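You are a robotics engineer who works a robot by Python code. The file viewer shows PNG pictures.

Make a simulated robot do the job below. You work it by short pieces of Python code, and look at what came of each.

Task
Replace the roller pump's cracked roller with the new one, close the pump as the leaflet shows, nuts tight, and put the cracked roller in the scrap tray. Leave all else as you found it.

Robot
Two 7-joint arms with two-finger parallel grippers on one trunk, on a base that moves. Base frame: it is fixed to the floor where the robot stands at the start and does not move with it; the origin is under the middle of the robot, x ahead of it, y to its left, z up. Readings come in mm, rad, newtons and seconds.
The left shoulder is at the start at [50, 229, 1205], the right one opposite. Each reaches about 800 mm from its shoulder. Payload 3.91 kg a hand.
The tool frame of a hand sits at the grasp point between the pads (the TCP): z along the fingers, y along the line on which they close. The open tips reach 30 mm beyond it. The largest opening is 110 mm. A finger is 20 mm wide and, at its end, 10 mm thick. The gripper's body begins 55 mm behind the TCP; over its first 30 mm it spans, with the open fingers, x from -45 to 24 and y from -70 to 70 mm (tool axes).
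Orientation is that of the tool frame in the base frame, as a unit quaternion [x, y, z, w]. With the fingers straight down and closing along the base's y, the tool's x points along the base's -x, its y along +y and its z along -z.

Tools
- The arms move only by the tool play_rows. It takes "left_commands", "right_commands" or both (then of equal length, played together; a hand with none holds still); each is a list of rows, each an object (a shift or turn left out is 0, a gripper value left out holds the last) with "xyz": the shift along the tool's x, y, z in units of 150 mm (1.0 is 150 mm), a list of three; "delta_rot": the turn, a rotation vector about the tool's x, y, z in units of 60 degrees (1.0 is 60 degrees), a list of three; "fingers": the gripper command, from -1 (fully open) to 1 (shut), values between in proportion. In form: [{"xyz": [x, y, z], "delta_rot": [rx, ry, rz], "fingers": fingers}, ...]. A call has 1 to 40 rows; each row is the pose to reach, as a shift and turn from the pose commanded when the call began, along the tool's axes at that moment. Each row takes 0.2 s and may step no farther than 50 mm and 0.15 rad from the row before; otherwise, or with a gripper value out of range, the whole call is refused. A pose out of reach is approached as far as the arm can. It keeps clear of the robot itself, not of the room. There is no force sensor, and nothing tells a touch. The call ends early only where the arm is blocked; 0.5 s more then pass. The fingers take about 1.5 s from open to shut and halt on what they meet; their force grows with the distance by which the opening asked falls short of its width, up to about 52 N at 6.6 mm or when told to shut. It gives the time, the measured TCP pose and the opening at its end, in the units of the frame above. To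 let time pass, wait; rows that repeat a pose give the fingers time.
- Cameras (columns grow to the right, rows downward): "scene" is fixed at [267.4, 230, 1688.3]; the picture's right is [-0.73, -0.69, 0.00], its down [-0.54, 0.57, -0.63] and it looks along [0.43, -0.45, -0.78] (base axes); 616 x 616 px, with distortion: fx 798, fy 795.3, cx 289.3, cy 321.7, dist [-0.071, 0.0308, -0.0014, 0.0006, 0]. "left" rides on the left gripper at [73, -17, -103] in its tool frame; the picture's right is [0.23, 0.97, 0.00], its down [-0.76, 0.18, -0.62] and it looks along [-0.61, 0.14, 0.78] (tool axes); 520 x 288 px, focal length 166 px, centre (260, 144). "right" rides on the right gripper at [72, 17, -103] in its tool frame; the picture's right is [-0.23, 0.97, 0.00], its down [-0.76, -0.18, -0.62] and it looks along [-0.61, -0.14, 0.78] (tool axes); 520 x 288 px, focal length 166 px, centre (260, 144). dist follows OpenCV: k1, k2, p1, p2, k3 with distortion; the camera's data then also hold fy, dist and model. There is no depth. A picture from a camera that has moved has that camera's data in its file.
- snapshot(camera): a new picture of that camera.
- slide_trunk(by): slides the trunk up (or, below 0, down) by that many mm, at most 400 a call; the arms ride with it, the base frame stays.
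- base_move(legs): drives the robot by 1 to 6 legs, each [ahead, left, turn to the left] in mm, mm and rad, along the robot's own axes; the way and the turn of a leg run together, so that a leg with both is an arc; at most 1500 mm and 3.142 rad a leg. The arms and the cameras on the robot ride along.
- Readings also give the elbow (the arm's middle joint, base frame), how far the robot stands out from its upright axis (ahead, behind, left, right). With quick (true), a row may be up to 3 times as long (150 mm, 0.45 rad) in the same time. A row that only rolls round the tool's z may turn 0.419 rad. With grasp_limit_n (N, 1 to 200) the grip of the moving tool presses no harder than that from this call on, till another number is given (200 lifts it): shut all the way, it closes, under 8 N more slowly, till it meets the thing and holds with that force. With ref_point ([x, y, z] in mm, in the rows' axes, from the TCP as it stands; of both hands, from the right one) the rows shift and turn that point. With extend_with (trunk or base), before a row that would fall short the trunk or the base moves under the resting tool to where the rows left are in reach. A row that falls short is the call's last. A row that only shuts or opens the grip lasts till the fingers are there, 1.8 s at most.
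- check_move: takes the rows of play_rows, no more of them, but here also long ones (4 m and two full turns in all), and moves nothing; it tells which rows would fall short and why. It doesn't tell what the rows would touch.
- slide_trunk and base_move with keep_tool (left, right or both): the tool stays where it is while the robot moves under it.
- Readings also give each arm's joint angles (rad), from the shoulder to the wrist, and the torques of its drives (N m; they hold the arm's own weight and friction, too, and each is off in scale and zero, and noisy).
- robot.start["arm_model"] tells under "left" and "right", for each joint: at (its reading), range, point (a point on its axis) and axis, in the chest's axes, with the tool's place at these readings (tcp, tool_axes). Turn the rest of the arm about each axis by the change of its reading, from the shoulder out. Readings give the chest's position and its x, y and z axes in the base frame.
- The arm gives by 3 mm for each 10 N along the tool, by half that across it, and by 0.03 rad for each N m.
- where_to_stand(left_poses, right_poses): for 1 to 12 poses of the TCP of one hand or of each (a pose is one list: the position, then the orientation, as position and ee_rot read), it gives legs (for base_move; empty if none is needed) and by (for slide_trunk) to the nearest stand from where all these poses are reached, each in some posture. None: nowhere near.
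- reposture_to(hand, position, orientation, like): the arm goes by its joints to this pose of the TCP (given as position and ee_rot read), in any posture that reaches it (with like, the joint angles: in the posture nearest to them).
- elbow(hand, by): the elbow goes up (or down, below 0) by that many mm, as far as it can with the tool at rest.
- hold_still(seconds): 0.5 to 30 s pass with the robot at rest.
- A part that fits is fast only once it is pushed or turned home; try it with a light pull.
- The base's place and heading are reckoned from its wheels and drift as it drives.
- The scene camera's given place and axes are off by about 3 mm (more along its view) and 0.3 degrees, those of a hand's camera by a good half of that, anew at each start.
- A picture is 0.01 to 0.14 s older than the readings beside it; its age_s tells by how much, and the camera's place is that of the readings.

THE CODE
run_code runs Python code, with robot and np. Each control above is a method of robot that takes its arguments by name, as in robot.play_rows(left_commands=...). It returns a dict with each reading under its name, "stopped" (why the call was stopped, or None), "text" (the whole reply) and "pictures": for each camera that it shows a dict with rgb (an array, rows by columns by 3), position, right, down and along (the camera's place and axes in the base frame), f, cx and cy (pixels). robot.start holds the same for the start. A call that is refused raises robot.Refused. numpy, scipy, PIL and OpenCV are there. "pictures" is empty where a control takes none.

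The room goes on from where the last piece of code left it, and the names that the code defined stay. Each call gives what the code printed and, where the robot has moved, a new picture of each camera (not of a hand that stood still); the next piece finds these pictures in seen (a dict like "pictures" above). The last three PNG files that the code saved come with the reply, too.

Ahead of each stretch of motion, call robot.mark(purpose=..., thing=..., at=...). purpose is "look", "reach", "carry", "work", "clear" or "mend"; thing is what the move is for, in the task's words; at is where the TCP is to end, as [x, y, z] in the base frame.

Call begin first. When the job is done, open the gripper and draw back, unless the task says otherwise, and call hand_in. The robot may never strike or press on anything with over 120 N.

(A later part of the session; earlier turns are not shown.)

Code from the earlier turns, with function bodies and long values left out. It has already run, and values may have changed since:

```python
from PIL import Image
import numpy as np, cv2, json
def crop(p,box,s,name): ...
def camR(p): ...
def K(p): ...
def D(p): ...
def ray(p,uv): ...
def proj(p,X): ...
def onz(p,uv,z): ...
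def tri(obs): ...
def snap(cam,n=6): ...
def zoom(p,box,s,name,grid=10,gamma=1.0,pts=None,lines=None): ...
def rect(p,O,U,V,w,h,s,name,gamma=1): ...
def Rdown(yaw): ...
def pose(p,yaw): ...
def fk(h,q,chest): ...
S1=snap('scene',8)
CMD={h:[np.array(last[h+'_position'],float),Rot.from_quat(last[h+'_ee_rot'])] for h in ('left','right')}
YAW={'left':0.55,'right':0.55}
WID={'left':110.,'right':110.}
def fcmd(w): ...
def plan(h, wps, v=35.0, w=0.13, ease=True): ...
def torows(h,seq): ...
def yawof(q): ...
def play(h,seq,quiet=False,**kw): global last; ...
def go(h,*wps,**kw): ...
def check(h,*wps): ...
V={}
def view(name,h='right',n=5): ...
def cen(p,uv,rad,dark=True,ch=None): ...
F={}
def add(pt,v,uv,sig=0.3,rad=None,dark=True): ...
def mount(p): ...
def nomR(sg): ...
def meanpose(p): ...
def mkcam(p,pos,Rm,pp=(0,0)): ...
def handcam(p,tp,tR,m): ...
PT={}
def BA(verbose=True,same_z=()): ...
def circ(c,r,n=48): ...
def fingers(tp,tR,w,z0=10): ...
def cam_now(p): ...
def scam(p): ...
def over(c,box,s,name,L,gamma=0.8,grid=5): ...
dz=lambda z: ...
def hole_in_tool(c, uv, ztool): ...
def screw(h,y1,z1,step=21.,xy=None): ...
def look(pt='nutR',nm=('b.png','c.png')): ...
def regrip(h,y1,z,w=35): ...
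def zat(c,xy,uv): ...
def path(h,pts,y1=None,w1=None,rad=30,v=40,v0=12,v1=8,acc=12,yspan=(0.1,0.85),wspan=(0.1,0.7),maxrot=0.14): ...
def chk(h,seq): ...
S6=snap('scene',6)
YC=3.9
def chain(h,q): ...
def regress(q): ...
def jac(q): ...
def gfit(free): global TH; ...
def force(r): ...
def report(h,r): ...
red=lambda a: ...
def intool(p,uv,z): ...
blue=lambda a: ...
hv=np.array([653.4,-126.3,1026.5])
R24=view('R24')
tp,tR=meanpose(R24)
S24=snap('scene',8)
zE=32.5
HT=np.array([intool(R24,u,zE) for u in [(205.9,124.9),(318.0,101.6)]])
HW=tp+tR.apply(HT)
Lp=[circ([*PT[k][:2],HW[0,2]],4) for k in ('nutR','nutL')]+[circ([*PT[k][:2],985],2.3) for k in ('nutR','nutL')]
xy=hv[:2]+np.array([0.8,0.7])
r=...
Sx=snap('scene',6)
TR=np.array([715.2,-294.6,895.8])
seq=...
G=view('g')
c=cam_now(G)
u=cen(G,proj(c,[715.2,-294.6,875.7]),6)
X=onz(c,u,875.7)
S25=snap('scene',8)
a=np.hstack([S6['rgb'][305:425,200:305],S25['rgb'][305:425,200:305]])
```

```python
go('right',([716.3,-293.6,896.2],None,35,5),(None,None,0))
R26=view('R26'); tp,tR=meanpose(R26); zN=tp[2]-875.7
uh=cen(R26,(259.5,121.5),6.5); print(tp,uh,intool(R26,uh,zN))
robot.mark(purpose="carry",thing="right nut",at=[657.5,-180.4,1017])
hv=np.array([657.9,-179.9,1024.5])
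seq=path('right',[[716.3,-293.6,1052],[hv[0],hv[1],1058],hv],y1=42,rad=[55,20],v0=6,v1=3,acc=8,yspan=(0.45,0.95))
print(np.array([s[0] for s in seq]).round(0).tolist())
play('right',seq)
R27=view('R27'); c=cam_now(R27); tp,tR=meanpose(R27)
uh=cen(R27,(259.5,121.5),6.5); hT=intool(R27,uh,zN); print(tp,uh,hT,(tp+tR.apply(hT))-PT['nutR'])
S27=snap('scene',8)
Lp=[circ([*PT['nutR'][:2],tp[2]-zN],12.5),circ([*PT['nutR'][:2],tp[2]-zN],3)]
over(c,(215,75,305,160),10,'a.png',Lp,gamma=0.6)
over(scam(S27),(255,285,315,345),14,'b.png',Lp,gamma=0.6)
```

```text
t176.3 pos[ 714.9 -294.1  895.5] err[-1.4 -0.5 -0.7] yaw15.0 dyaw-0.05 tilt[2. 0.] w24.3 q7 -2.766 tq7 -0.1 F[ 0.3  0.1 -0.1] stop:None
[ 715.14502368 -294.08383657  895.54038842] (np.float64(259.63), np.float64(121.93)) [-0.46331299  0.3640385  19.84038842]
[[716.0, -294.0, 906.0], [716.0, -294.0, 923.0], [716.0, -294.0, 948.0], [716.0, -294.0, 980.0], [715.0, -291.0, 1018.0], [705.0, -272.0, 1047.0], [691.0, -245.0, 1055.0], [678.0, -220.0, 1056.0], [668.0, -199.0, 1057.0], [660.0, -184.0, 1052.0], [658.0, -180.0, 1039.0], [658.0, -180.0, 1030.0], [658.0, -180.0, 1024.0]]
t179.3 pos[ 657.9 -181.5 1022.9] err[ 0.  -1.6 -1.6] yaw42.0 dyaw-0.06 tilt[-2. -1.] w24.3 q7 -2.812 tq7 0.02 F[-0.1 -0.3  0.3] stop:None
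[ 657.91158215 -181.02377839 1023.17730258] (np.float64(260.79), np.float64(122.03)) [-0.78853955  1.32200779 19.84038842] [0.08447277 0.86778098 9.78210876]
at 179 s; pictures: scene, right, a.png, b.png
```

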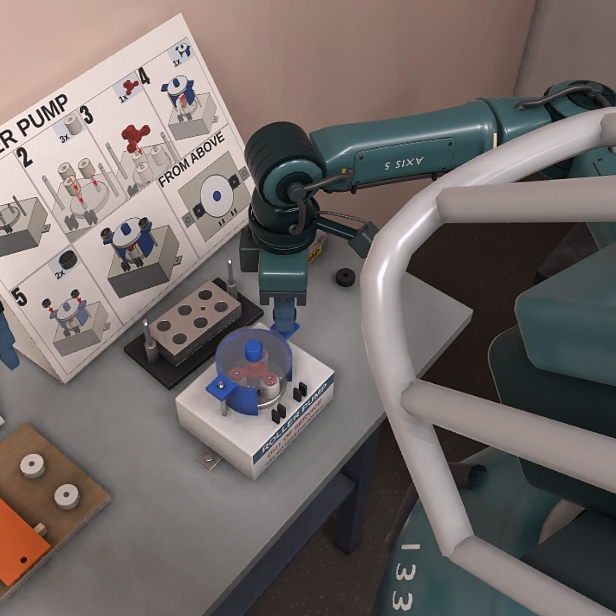

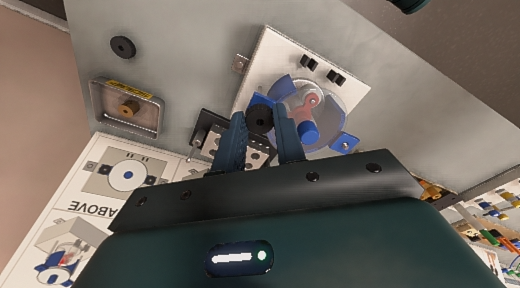

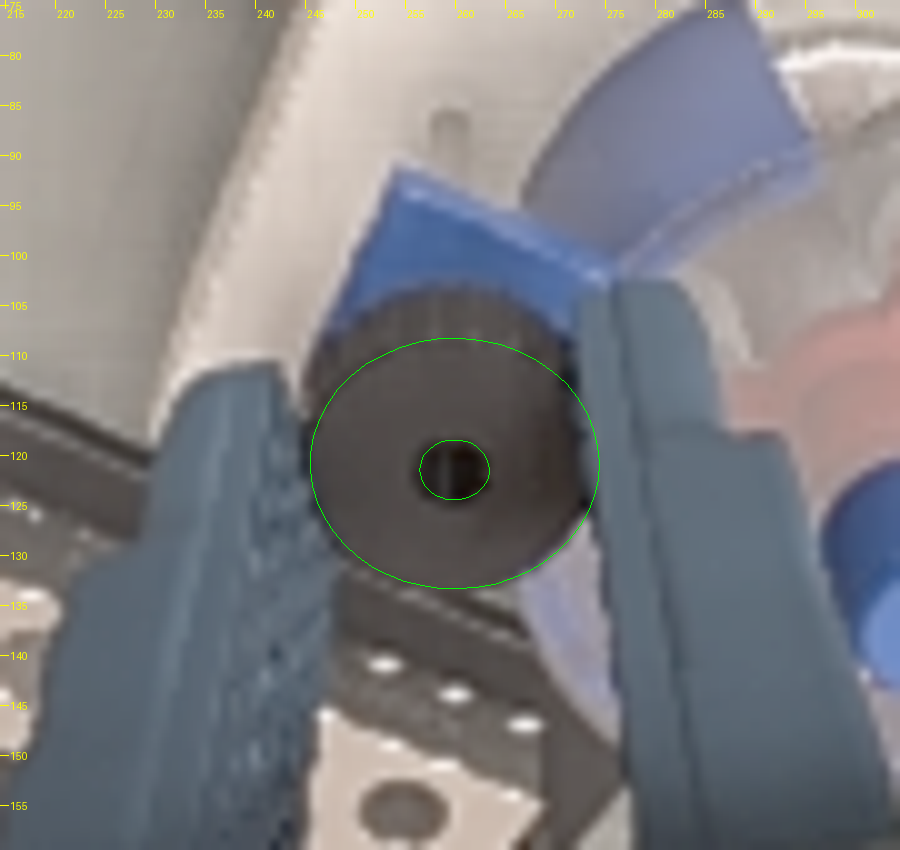

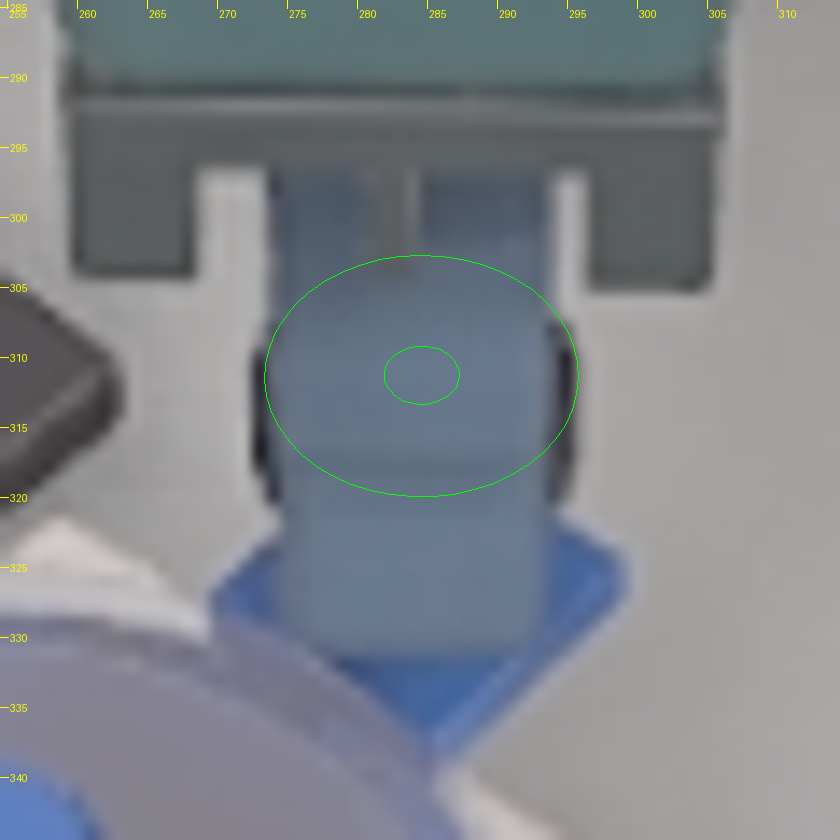

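```python
xyR=np.array([657.6,-180.2])
r=go('right',([*xyR,1020],None,0,2.5),([*xyR,1015.5],None,0,2.3))
G=view('g'); del V['g']; print(meanpose(G)[0])
Sa=snap('scene',6)
robot.mark(purpose="work",thing="right nut",at=[657.6,-180.2,1014])
r=play('right',screw('right',-282,1014.6,step=20))
G3=look()
```

```text
t180.2 pos[ 658.6 -181.  1017.5] err[ 1.  -0.8  2. ] yaw42.0 dyaw-0.16 tilt[ 1. -2.] w24.3 q7 -2.812 tq7 -0.05 F[0.4 0.2 4.4] stop:None
[ 657.8492418  -180.78800575 1018.15593313]
t183.9 pos[ 658.1 -180.3 1015.8] err[ 0.5 -0.1  1.2] yaw-282.0 dyaw0.23 tilt[ 1. -2.] w24.3 q7 2.831 tq7 0.05 F[1.1 1.3 4.3] stop:None
tool [ 657.45 -180.68 1016.46]
at 184 s; pictures: scene, right, b.png, c.png
```

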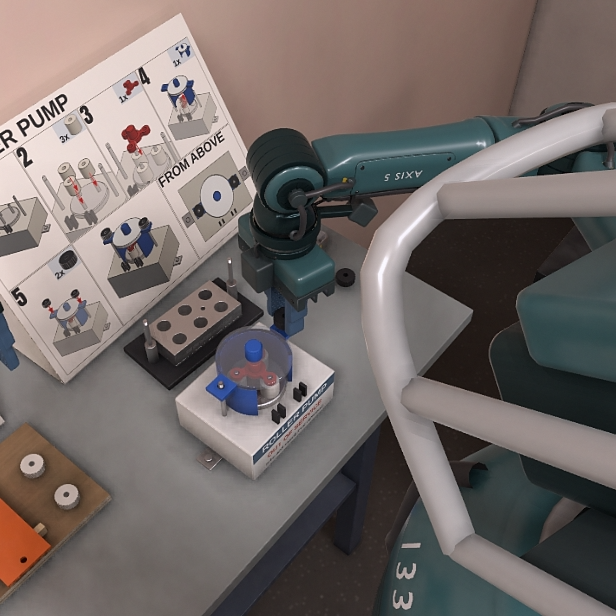

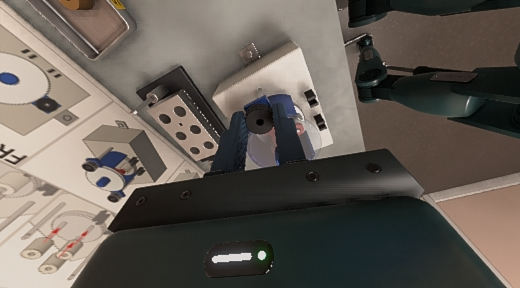

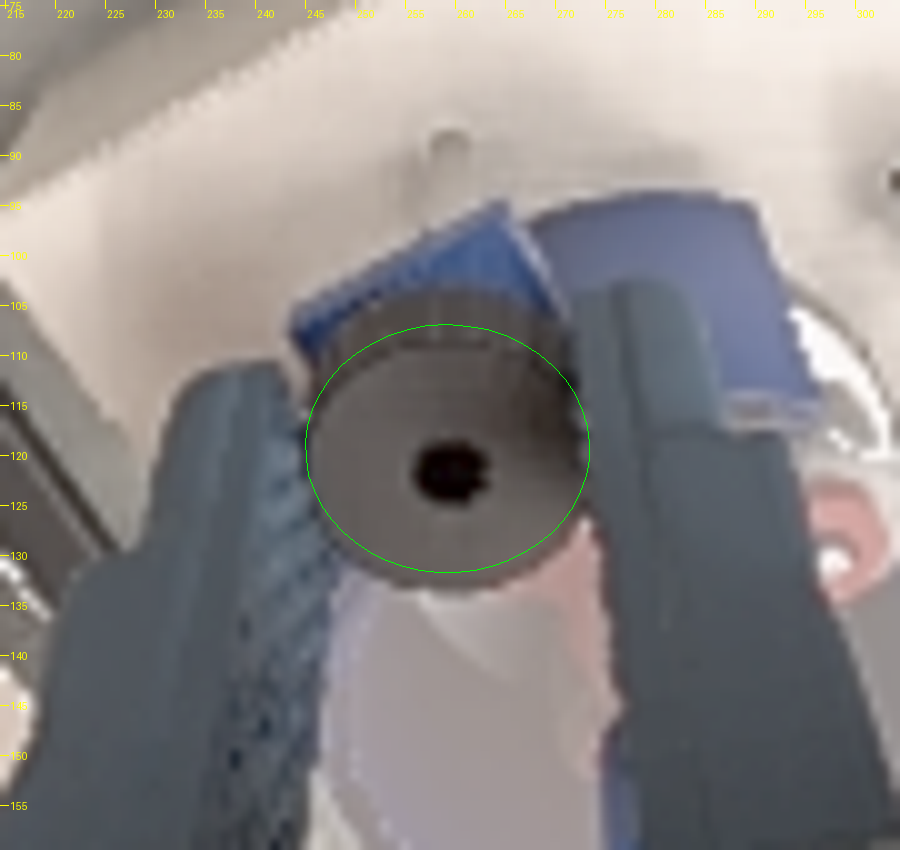

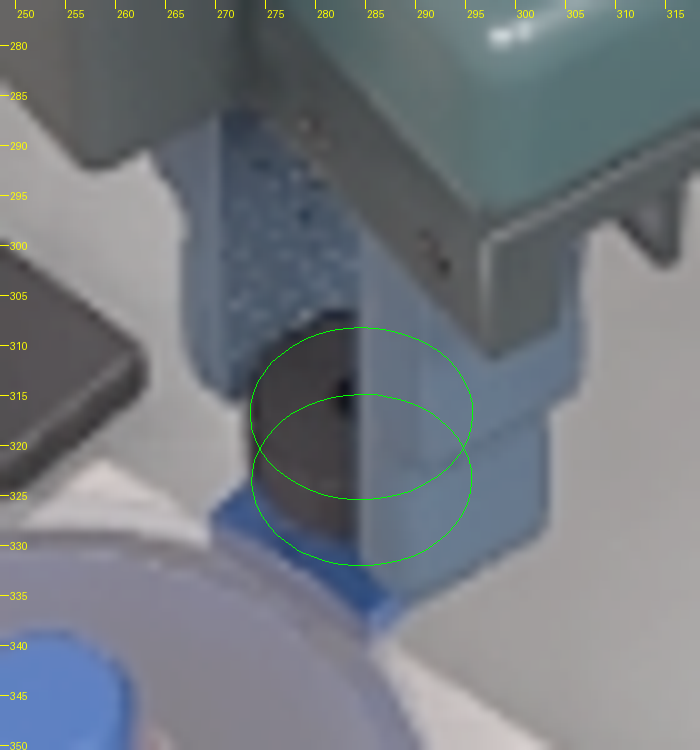

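```python
r=go('right',([*xyR,1019],None,0,5))
if force(r)[2]<-3:
    z=1016.2
    for k in range(2):
        play('right',regrip('right',42,z))
        go('right',(None,None,0),quiet=True)
        r=play('right',screw('right',-282,z-1.3,step=22,xy=xyR)); z-=0.9
G3=look()
```

```text
t184.4 pos[ 658.2 -180.3 1015.8] err[ 0.6 -0.1 -3.2] yaw-282.0 dyaw0.23 tilt[0. 0.] w24.3 q7 2.833 tq7 0.05 F[ 1.5  2.1 -3.4] stop:None
t188.4 pos[ 657.1 -180.8 1016. ] err[-0.5 -0.6 -0.2] yaw42.0 dyaw0.45 tilt[-3.  1.] w34.4 q7 -2.824 tq7 -0.08 F[-0.1 -0.1 -0.3] stop:None
t192.4 pos[ 656.7 -182.  1015. ] err[-0.9 -1.8  0.1] yaw-282.0 dyaw-0.02 tilt[-3. -3.] w24.6 q7 2.838 tq7 0.07 F[ 1.6 -0.7  1.1] stop:None
t196.3 pos[ 656.3 -181.7 1014.8] err[-1.3 -1.5 -0.5] yaw42.0 dyaw0.31 tilt[1. 3.] w34.5 q7 -2.817 tq7 0.0 F[-0.   0.2 -0.5] stop:None
t200.4 pos[ 657.1 -183.  1013.7] err[-0.5 -2.8 -0.3] yaw-282.0 dyaw-0.02 tilt[-2. -4.] w24.7 q7 2.827 tq7 0.08 F[ 0.1 -2.9 -0.2] stop:None
tool [ 657.38 -183.08 1013.06]
at 200 s; pictures: scene, right, b.png, c.png
```

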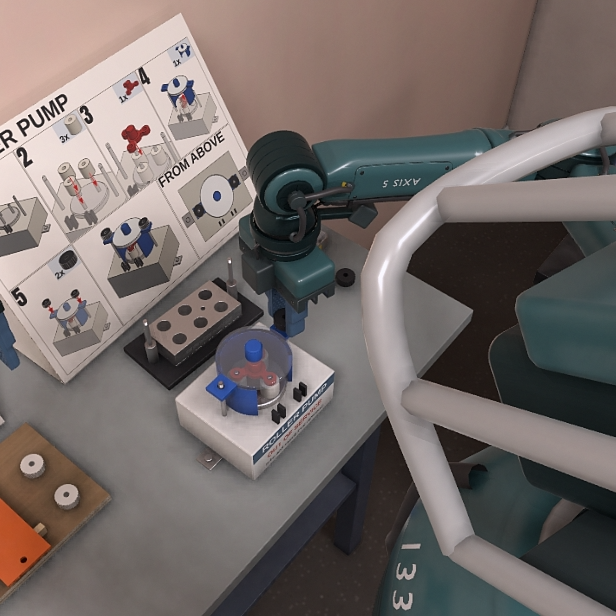

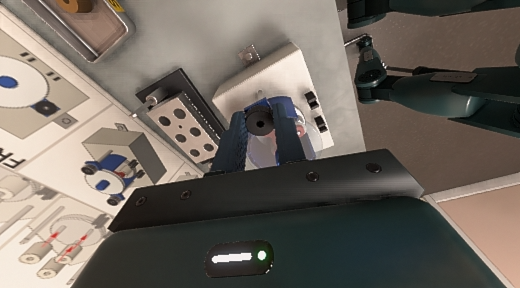

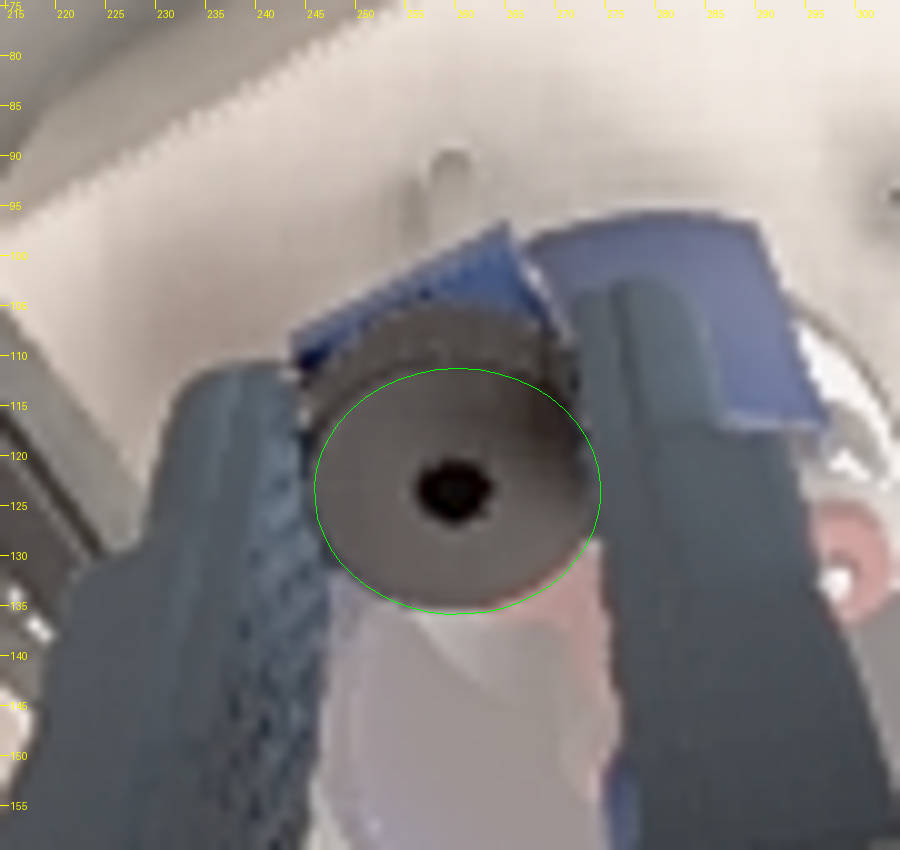

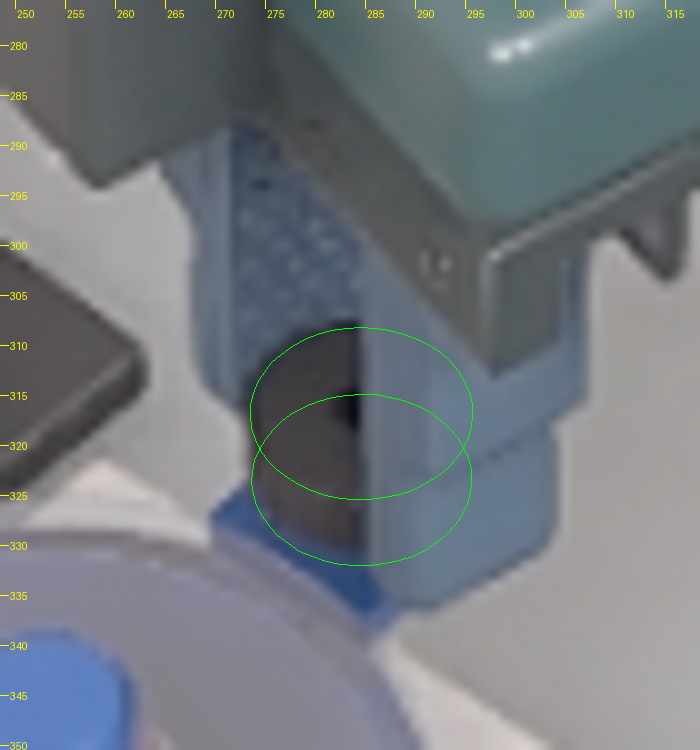

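```python
xyR=np.array([658.3,-179.3])
s=[(CMD['right'][0].copy(),YAW['right'],35)]; WID['right']=35; s+=screw('right',42,1014.6,xy=xyR,step=22)
play('right',s)
go('right',(None,None,0),quiet=True)
r=play('right',screw('right',-200,1013.8,step=22))
if abs(r['right_joint torques'][6])<0.2:
    r=play('right',screw('right',-282,1013.5,step=17))
G3=look()
```

```text
t204.3 pos[ 658.1 -179.6 1013.9] err[-0.2 -0.3 -0.7] yaw42.0 dyaw0.31 tilt[0. 0.] w34.7 q7 -2.824 tq7 -0.1 F[ 0.3  0.3 -0.3] stop:None
t207.4 pos[ 656.4 -180.4 1013.9] err[-1.9 -1.1  0.1] yaw-200.0 dyaw0.19 tilt[-2.  0.] w24.7 q7 1.4 tq7 0.06 F[-1. -2. -1.] stop:None
t208.9 pos[ 657.8 -179.3 1013. ] err[-0.5  0.  -0.5] yaw-282.0 dyaw0.23 tilt[-1.  2.] w24.7 q7 2.822 tq7 0.05 F[ 0.2  0.  -0.2] stop:None
tool [ 657.33 -179.89 1012.75]
at 209 s; pictures: scene, b.png, c.png
```

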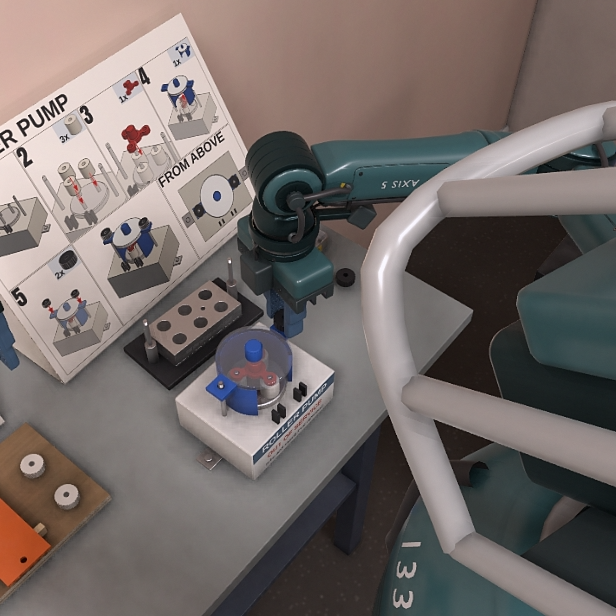

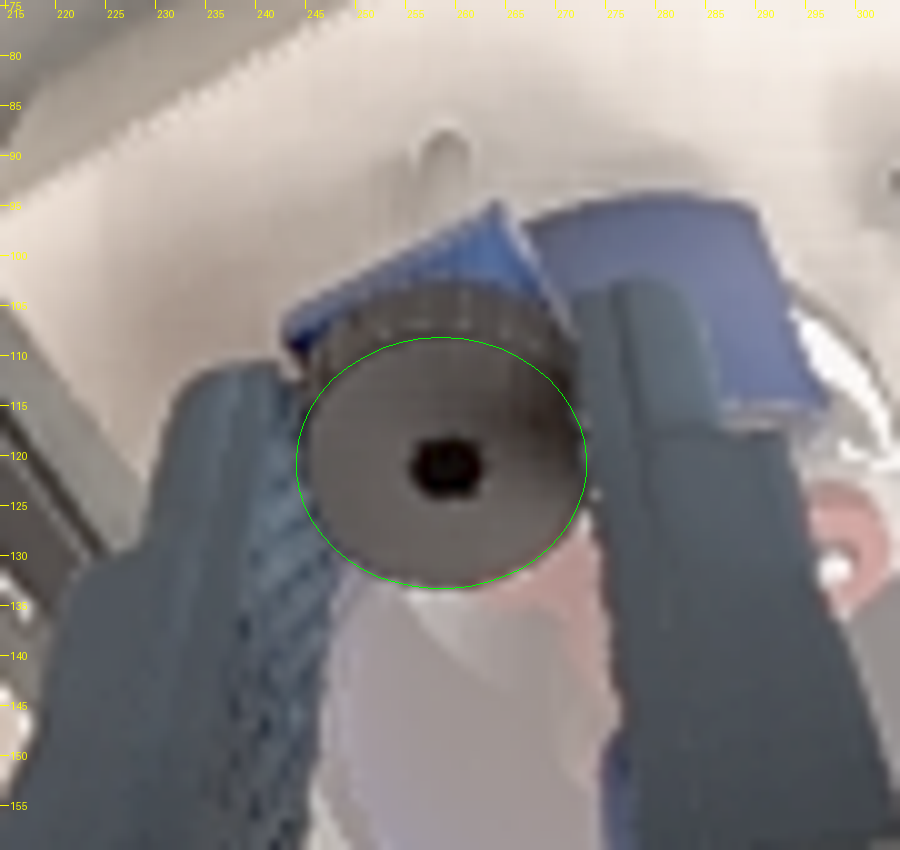

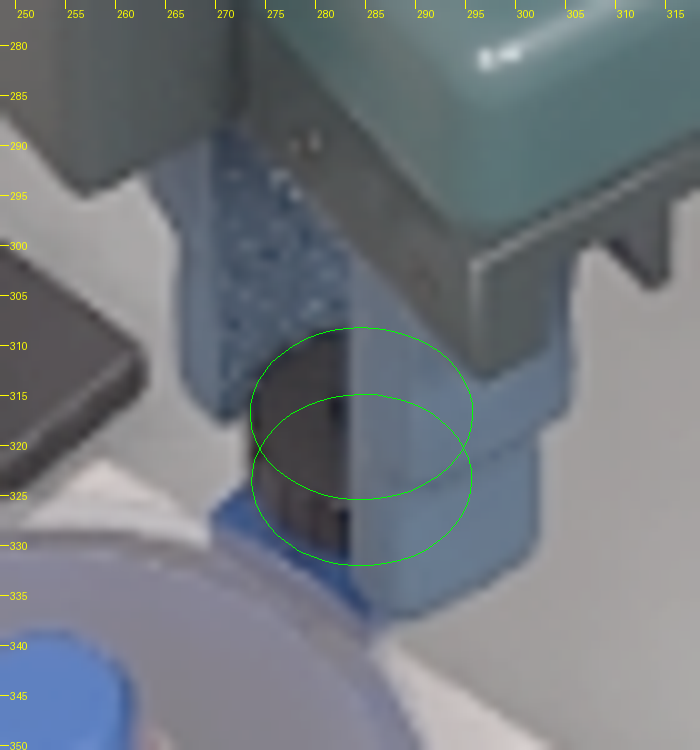

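```python
play('right',regrip('right',42,1013.8))
go('right',(None,None,0),quiet=True)
for k in range(8):
    r=play('right',screw('right',YAW['right']-40,1013.6-0.1*k,step=14))
    if abs(r['right_joint torques'][6])>0.2: break
G3=look()
```

```text
t213.0 pos[ 658.  -181.2 1014.4] err[-0.3 -1.9  0.6] yaw42.0 dyaw0.20 tilt[1. 3.] w34.5 q7 -2.819 tq7 -0.05 F[ 0.2 -0.   0. ] stop:None
t214.5 pos[ 657.9 -181.2 1014.3] err[-0.4 -1.9  0.7] yaw2.0 dyaw0.06 tilt[4. 2.] w24.6 q7 -2.117 tq7 0.04 F[ 1.  -1.5  2. ] stop:None
t215.4 pos[ 657.9 -181.2 1014.1] err[-0.4 -1.9  0.6] yaw-38.0 dyaw0.19 tilt[4. 1.] w24.6 q7 -1.421 tq7 0.02 F[ 0.3 -0.1  2.4] stop:None
t216.4 pos[ 657.8 -181.3 1014. ] err[-0.5 -2.   0.6] yaw-78.0 dyaw-0.39 tilt[ 2. -1.] w24.6 q7 -0.714 tq7 0.08 F[ 1.4 -1.2  3. ] stop:None
t217.3 pos[ 657.7 -181.2 1013.9] err[-0.6 -1.9  0.6] yaw-118.0 dyaw0.10 tilt[-1. -3.] w24.6 q7 -0.026 tq7 0.02 F[-0.  -3.1  2.6] stop:None
t218.2 pos[ 658.5 -180.2 1014.1] err[ 0.2 -0.9  0.9] yaw-158.0 dyaw0.01 tilt[-2. -0.] w24.6 q7 0.67 tq7 0.06 F[-1.1 -1.3  2.5] stop:None
t219.1 pos[ 658.6 -180.1 1014.1] err[ 0.3 -0.8  1. ] yaw-198.0 dyaw0.28 tilt[-4. -1.] w24.6 q7 1.36 tq7 0.14 F[ 0.5 -0.1  3.4] stop:None
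t220.0 pos[ 658.7 -180.1 1014. ] err[ 0.4 -0.8  1. ] yaw-238.0 dyaw0.36 tilt[-4.  2.] w24.6 q7 2.053 tq7 0.16 F[-0.1 -1.   3.2] stop:None
t220.9 pos[ 658.8 -179.9 1013.9] err[ 0.5 -0.6  1. ] yaw-278.0 dyaw0.46 tilt[-0. -3.] w24.6 q7 2.747 tq7 0.26 F[ 0.4 -0.3  2.4] stop:None
tool [ 657.98 -180.15 1013.04]
at 221 s; pictures: scene, right, b.png, c.png
```

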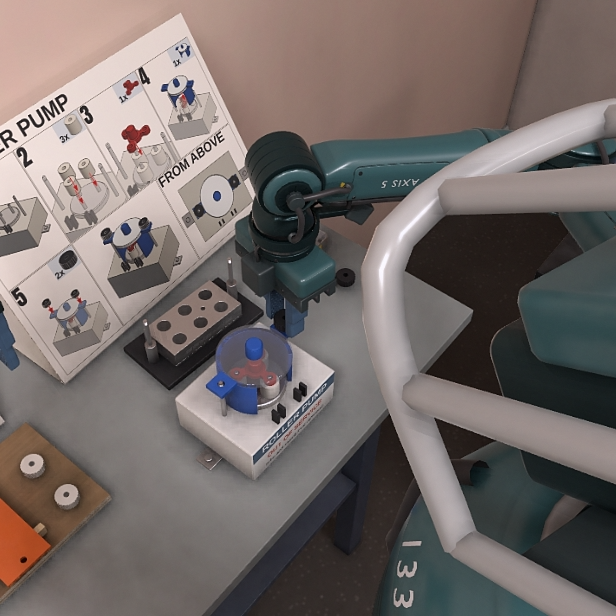

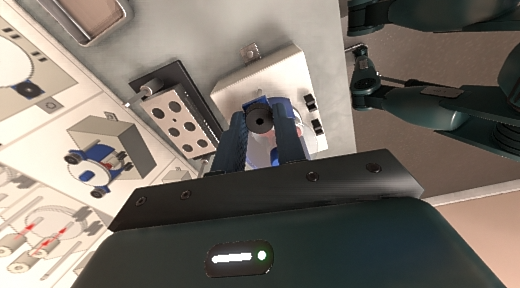

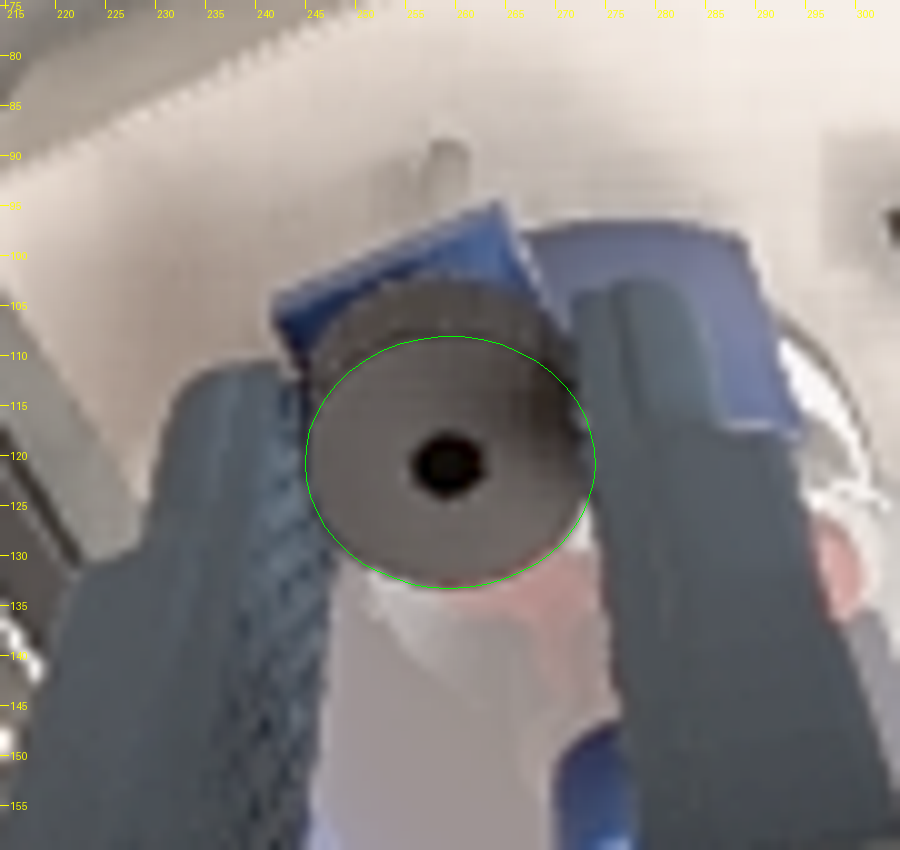

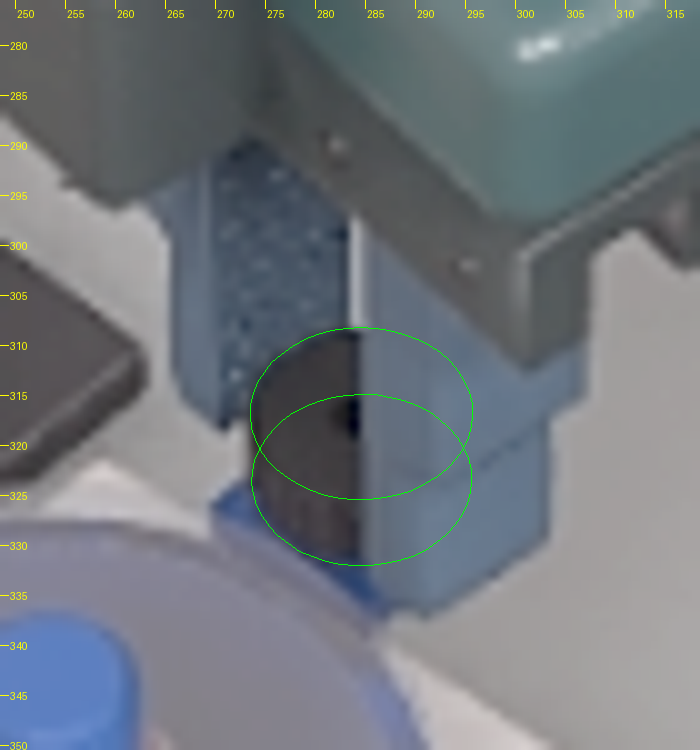

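```python
Sx=snap('scene',8)
a=np.hstack([S25['rgb'][305:425,200:305],Sx['rgb'][305:425,200:305]]); Image.fromarray(a).resize((a.shape[1]*7,a.shape[0]*7),Image.BICUBIC).save('b.png')
zoom(Sx,(200,360,250,420),16,'a.png',grid=5); zoom(S25,(200,360,250,420),16,'c.png',grid=5)
```

```text
at 221 s; pictures: b.png, a.png, c.png
```

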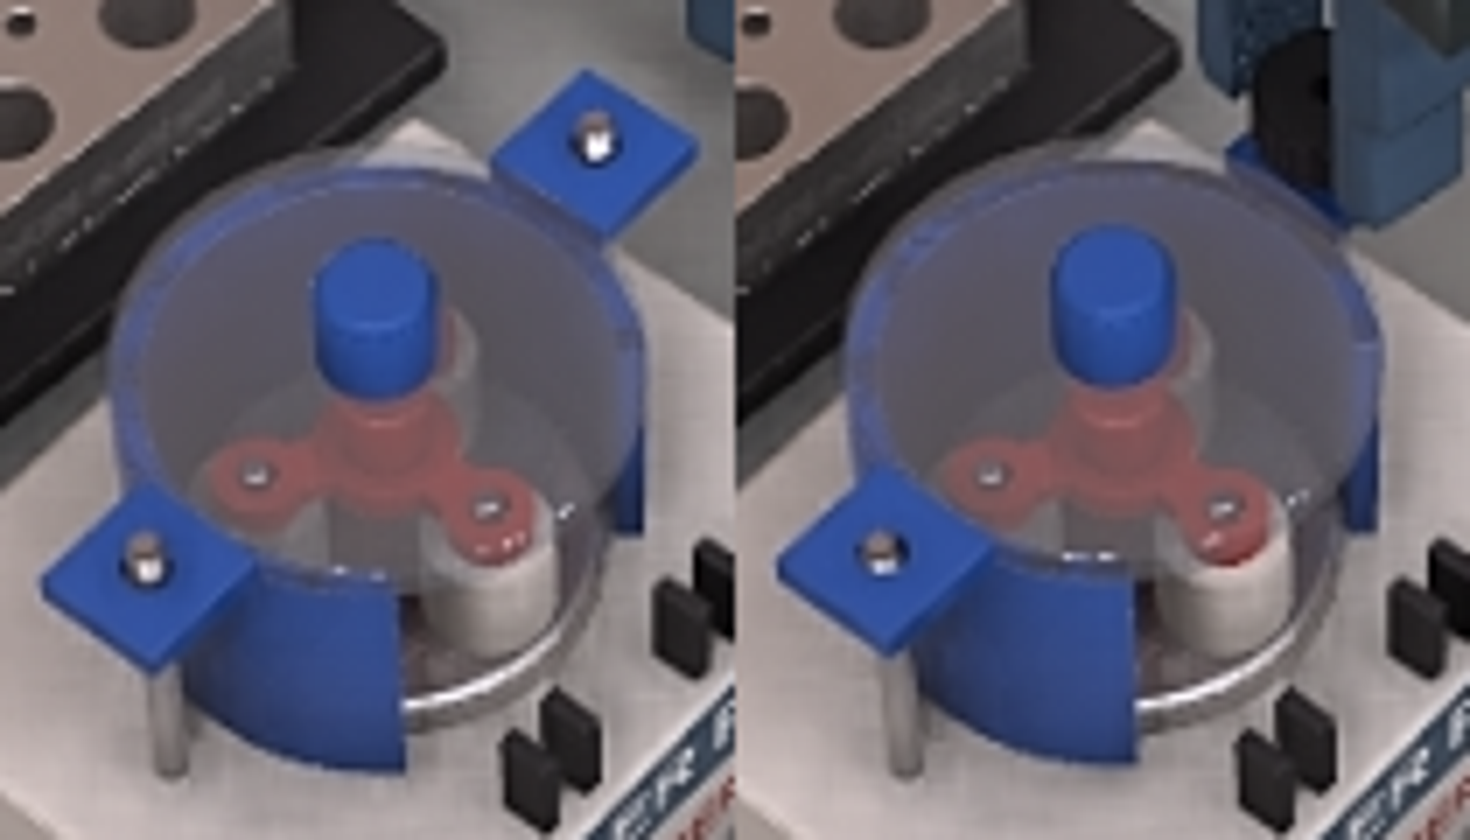

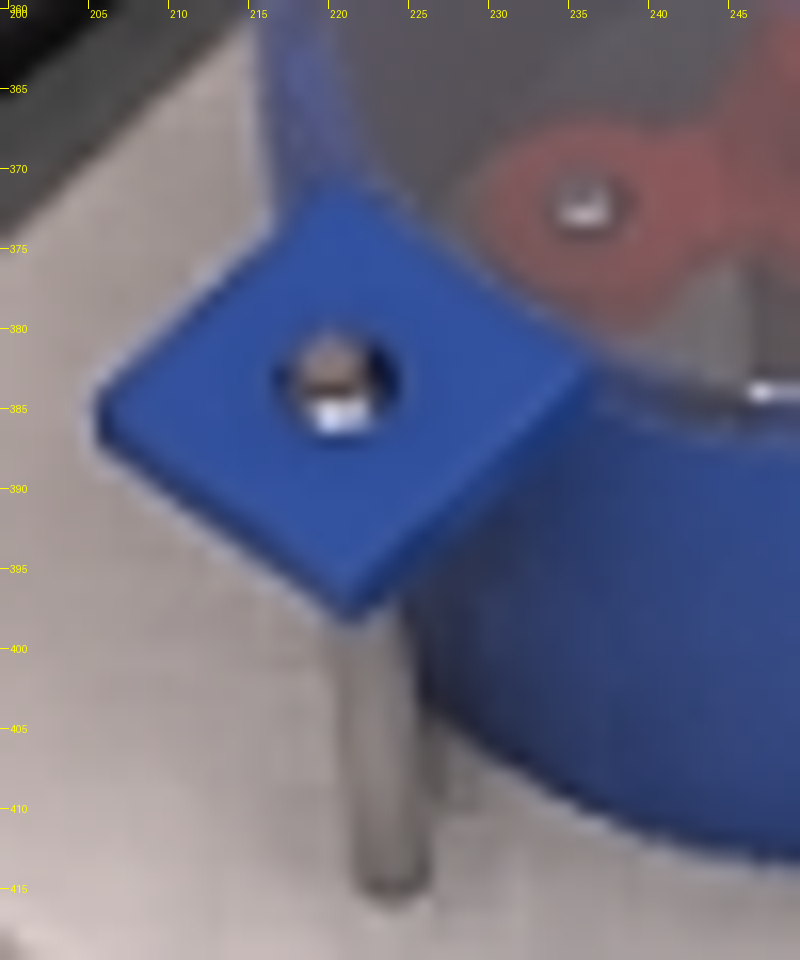

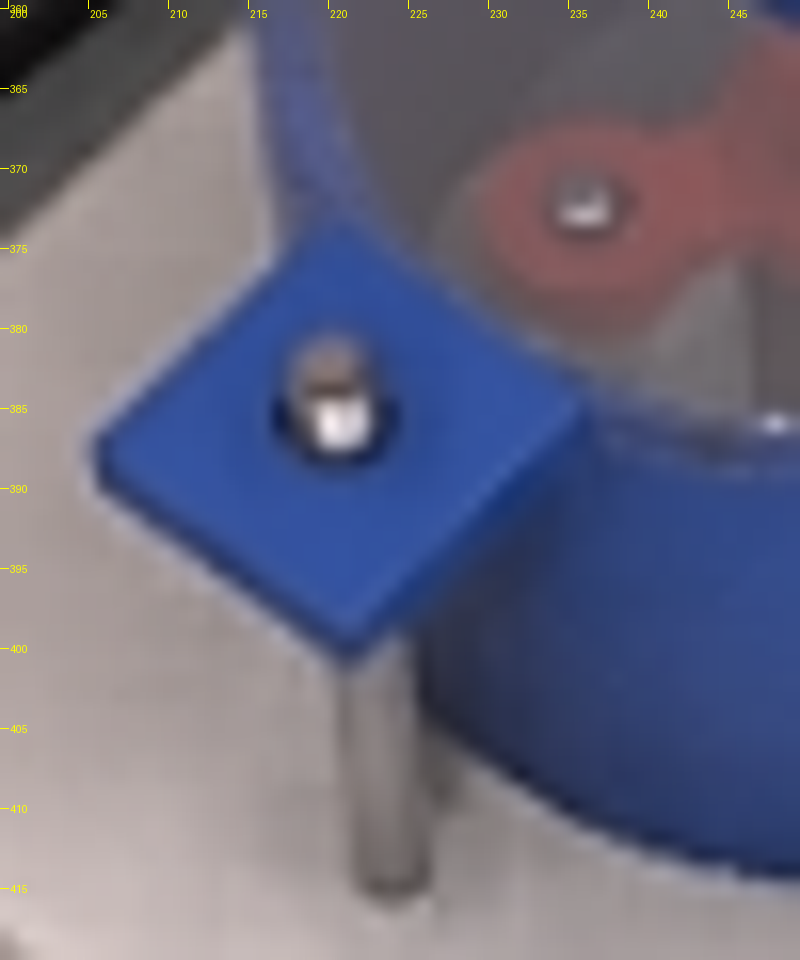

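```python
def shiftS(A,B,box):
    a=A['rgb'][box[1]:box[3],box[0]:box[2]].astype(np.float32); b=B['rgb'][box[1]:box[3],box[0]:box[2]].astype(np.float32)
    f=lambda x:(x[...,2]-x[...,0])/(x.sum(2)+30)
    W=np.eye(2,3,dtype=np.float32); cc,W=cv2.findTransformECC(f(a),f(b),W,cv2.MOTION_TRANSLATION,(3,100,1e-6),None,3)
    return W[:,2].round(2),round(cc,3)
EL=(200,380,222,404)
print(shiftS(S25,Sx,EL),shiftS(S25,S6,EL),shiftS(S25,S1,(200,388,222,404)))
robot.mark(purpose="mend",thing="right nut",at=[657.6,-180.2,1014])
for y in (-130,-70,-10,40):
    r=play('right',screw('right',y,CMD['right'][0][2]+0.3,step=20))
    Sx=snap('scene',6); sh=shiftS(S25,Sx,EL); print(y,sh)
    if sh[0][1]>-0.35: break
a=np.hstack([S25['rgb'][305:425,200:305],Sx['rgb'][305:425,200:305]]); Image.fromarray(a).resize((a.shape[1]*7,a.shape[0]*7),Image.BICUBIC).save('b.png')
```

```text
(array([ 0.19, -2.33], dtype=float32), 0.988) (array([ 0.04, -0.4 ], dtype=float32), 0.995) (array([7.19, 5.43], dtype=float32), 0.967)
t222.9 pos[ 658.5 -180.5 1014.2] err[ 0.2 -1.2  1. ] yaw-130.0 dyaw-0.20 tilt[5. 3.] w24.6 q7 0.183 tq7 -0.1 F[-1.1 -2.   3.2] stop:None
-130 (array([ 0.54, -2.14], dtype=float32), 0.992)
t223.8 pos[ 658.8 -180.5 1014.3] err[ 0.5 -1.2  0.8] yaw-70.0 dyaw-0.62 tilt[-0.  3.] w24.6 q7 -0.857 tq7 -0.1 F[-0.1 -2.7  4. ] stop:None
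-70 (array([-0.19, -0.31], dtype=float32), 0.996)
at 224 s; pictures: scene, right, b.png
```

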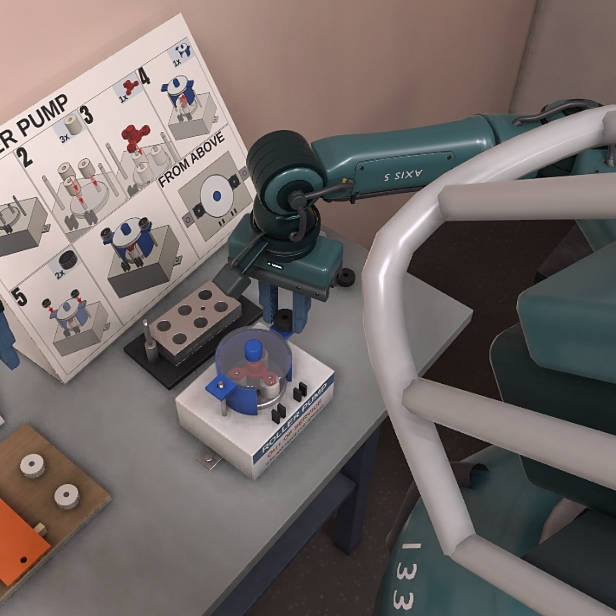

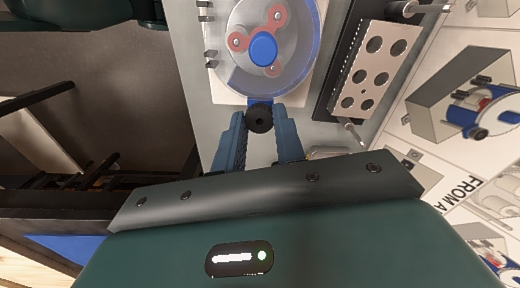

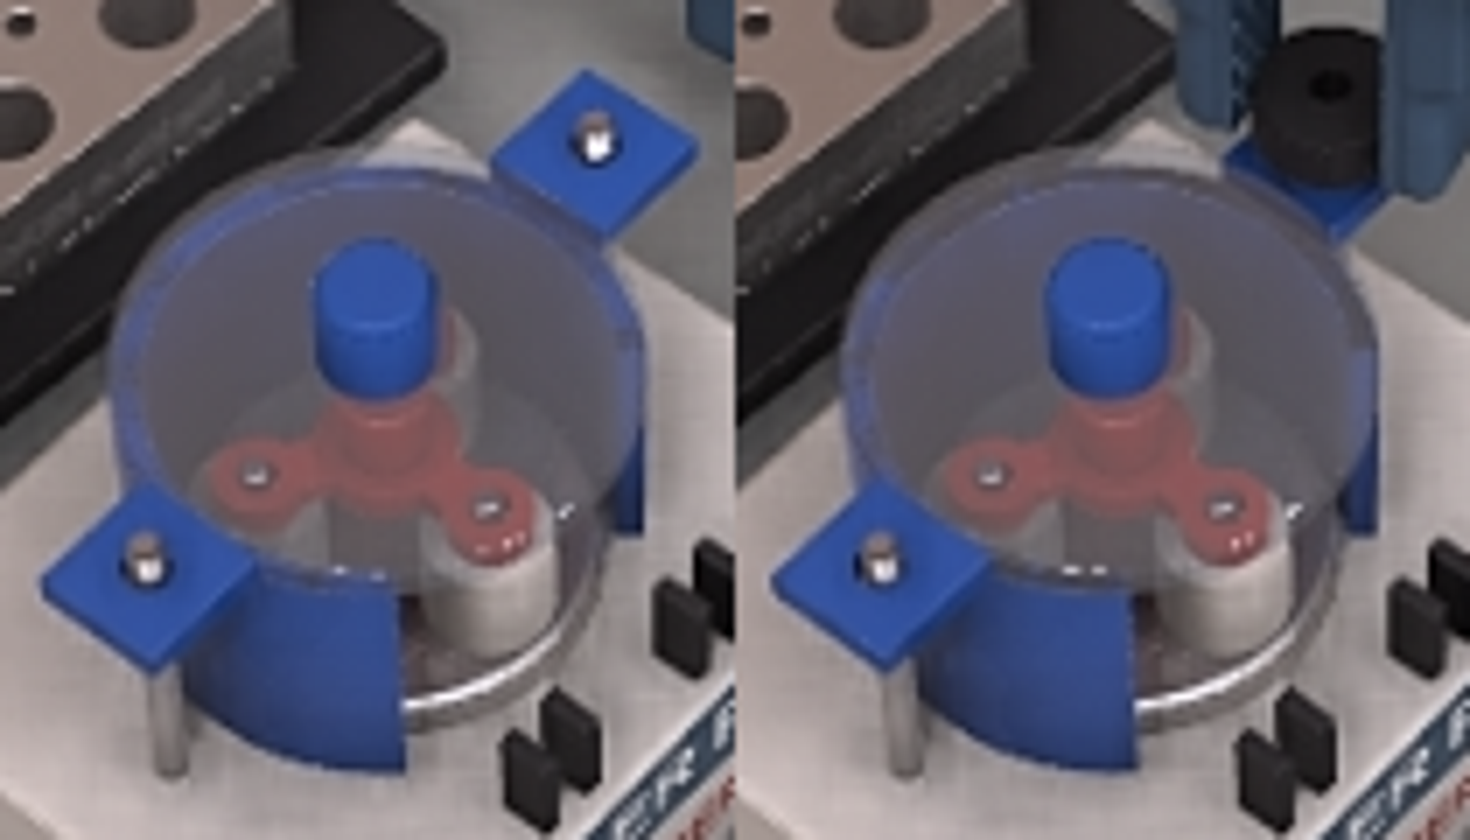

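```python
robot.mark(purpose="clear",thing="right nut",at=[658,-180,1045])
go('right',([*xyR,1014.3],None,36))
TL=np.array([715.9,-360.0,895.8])
robot.mark(purpose="reach",thing="left nut",at=TL.tolist())
seq=path('right',[[*xyR,1052],[TL[0],TL[1],1030],TL+dz(14)],y1=3,w1=37,rad=[22,55],v0=5,v1=3,acc=8,yspan=(0.08,0.85))
print(np.array([s[0] for s in seq]).round(0).tolist())
play('right',seq)
G=view('g'); del V['g']; c=cam_now(G); print(meanpose(G)[0])
u=cen(G,proj(c,[715.2,-360.5,875.7]),6); X=onz(c,u,875.7); print(u,X)
S28=snap('scene',8); print(shiftS(S25,S28,EL),cen(S28,(284.6,316.8),5),F['nutR','S'])
zoom(G,(215,75,305,160),10,'a.png',gamma=0.6,pts=[u])
a=np.hstack([S1['rgb'][300:425,200:305],S28['rgb'][300:425,200:305]]); Image.fromarray(a).resize((a.shape[1]*7,a.shape[0]*7),Image.BICUBIC).save('b.png')
```

```text
t224.4 pos[ 657. -180. 1014.] err[-1.3 -0.7 -0.3] yaw-70.0 dyaw0.04 tilt[1. 4.] w35.5 q7 -0.86 tq7 -0.07 F[ 0.4  0.  -0.7] stop:None
[[658.0, -179.0, 1023.0], [659.0, -180.0, 1038.0], [664.0, -197.0, 1050.0], [672.0, -222.0, 1047.0], [680.0, -246.0, 1044.0], [687.0, -270.0, 1041.0], [695.0, -295.0, 1038.0], [703.0, -319.0, 1034.0], [710.0, -341.0, 1023.0], [714.0, -356.0, 1003.0], [716.0, -360.0, 978.0], [716.0, -360.0, 955.0], [716.0, -360.0, 937.0], [716.0, -360.0, 924.0], [716.0, -360.0, 915.0], [716.0, -360.0, 910.0]]
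t228.1 pos[ 716.  -360.1  909.7] err[ 0.1 -0.1 -0.1] yaw3.0 dyaw-0.25 tilt[-4. -4.] w36.5 q7 -2.731 tq7 -0.02 F[-0.3  0.2  0.5] stop:None
[ 715.62196236 -360.39780825  909.25244804]
(np.float64(258.62), np.float64(113.62)) [ 715.17003606 -360.95059861  875.7       ]
(array([-0.25, -0.25], dtype=float32), 0.996) (np.float64(284.64), np.float64(316.74)) ((np.float64(284.63), np.float64(316.8)), 0.15)
at 228 s; pictures: scene, right, a.png, b.png
```

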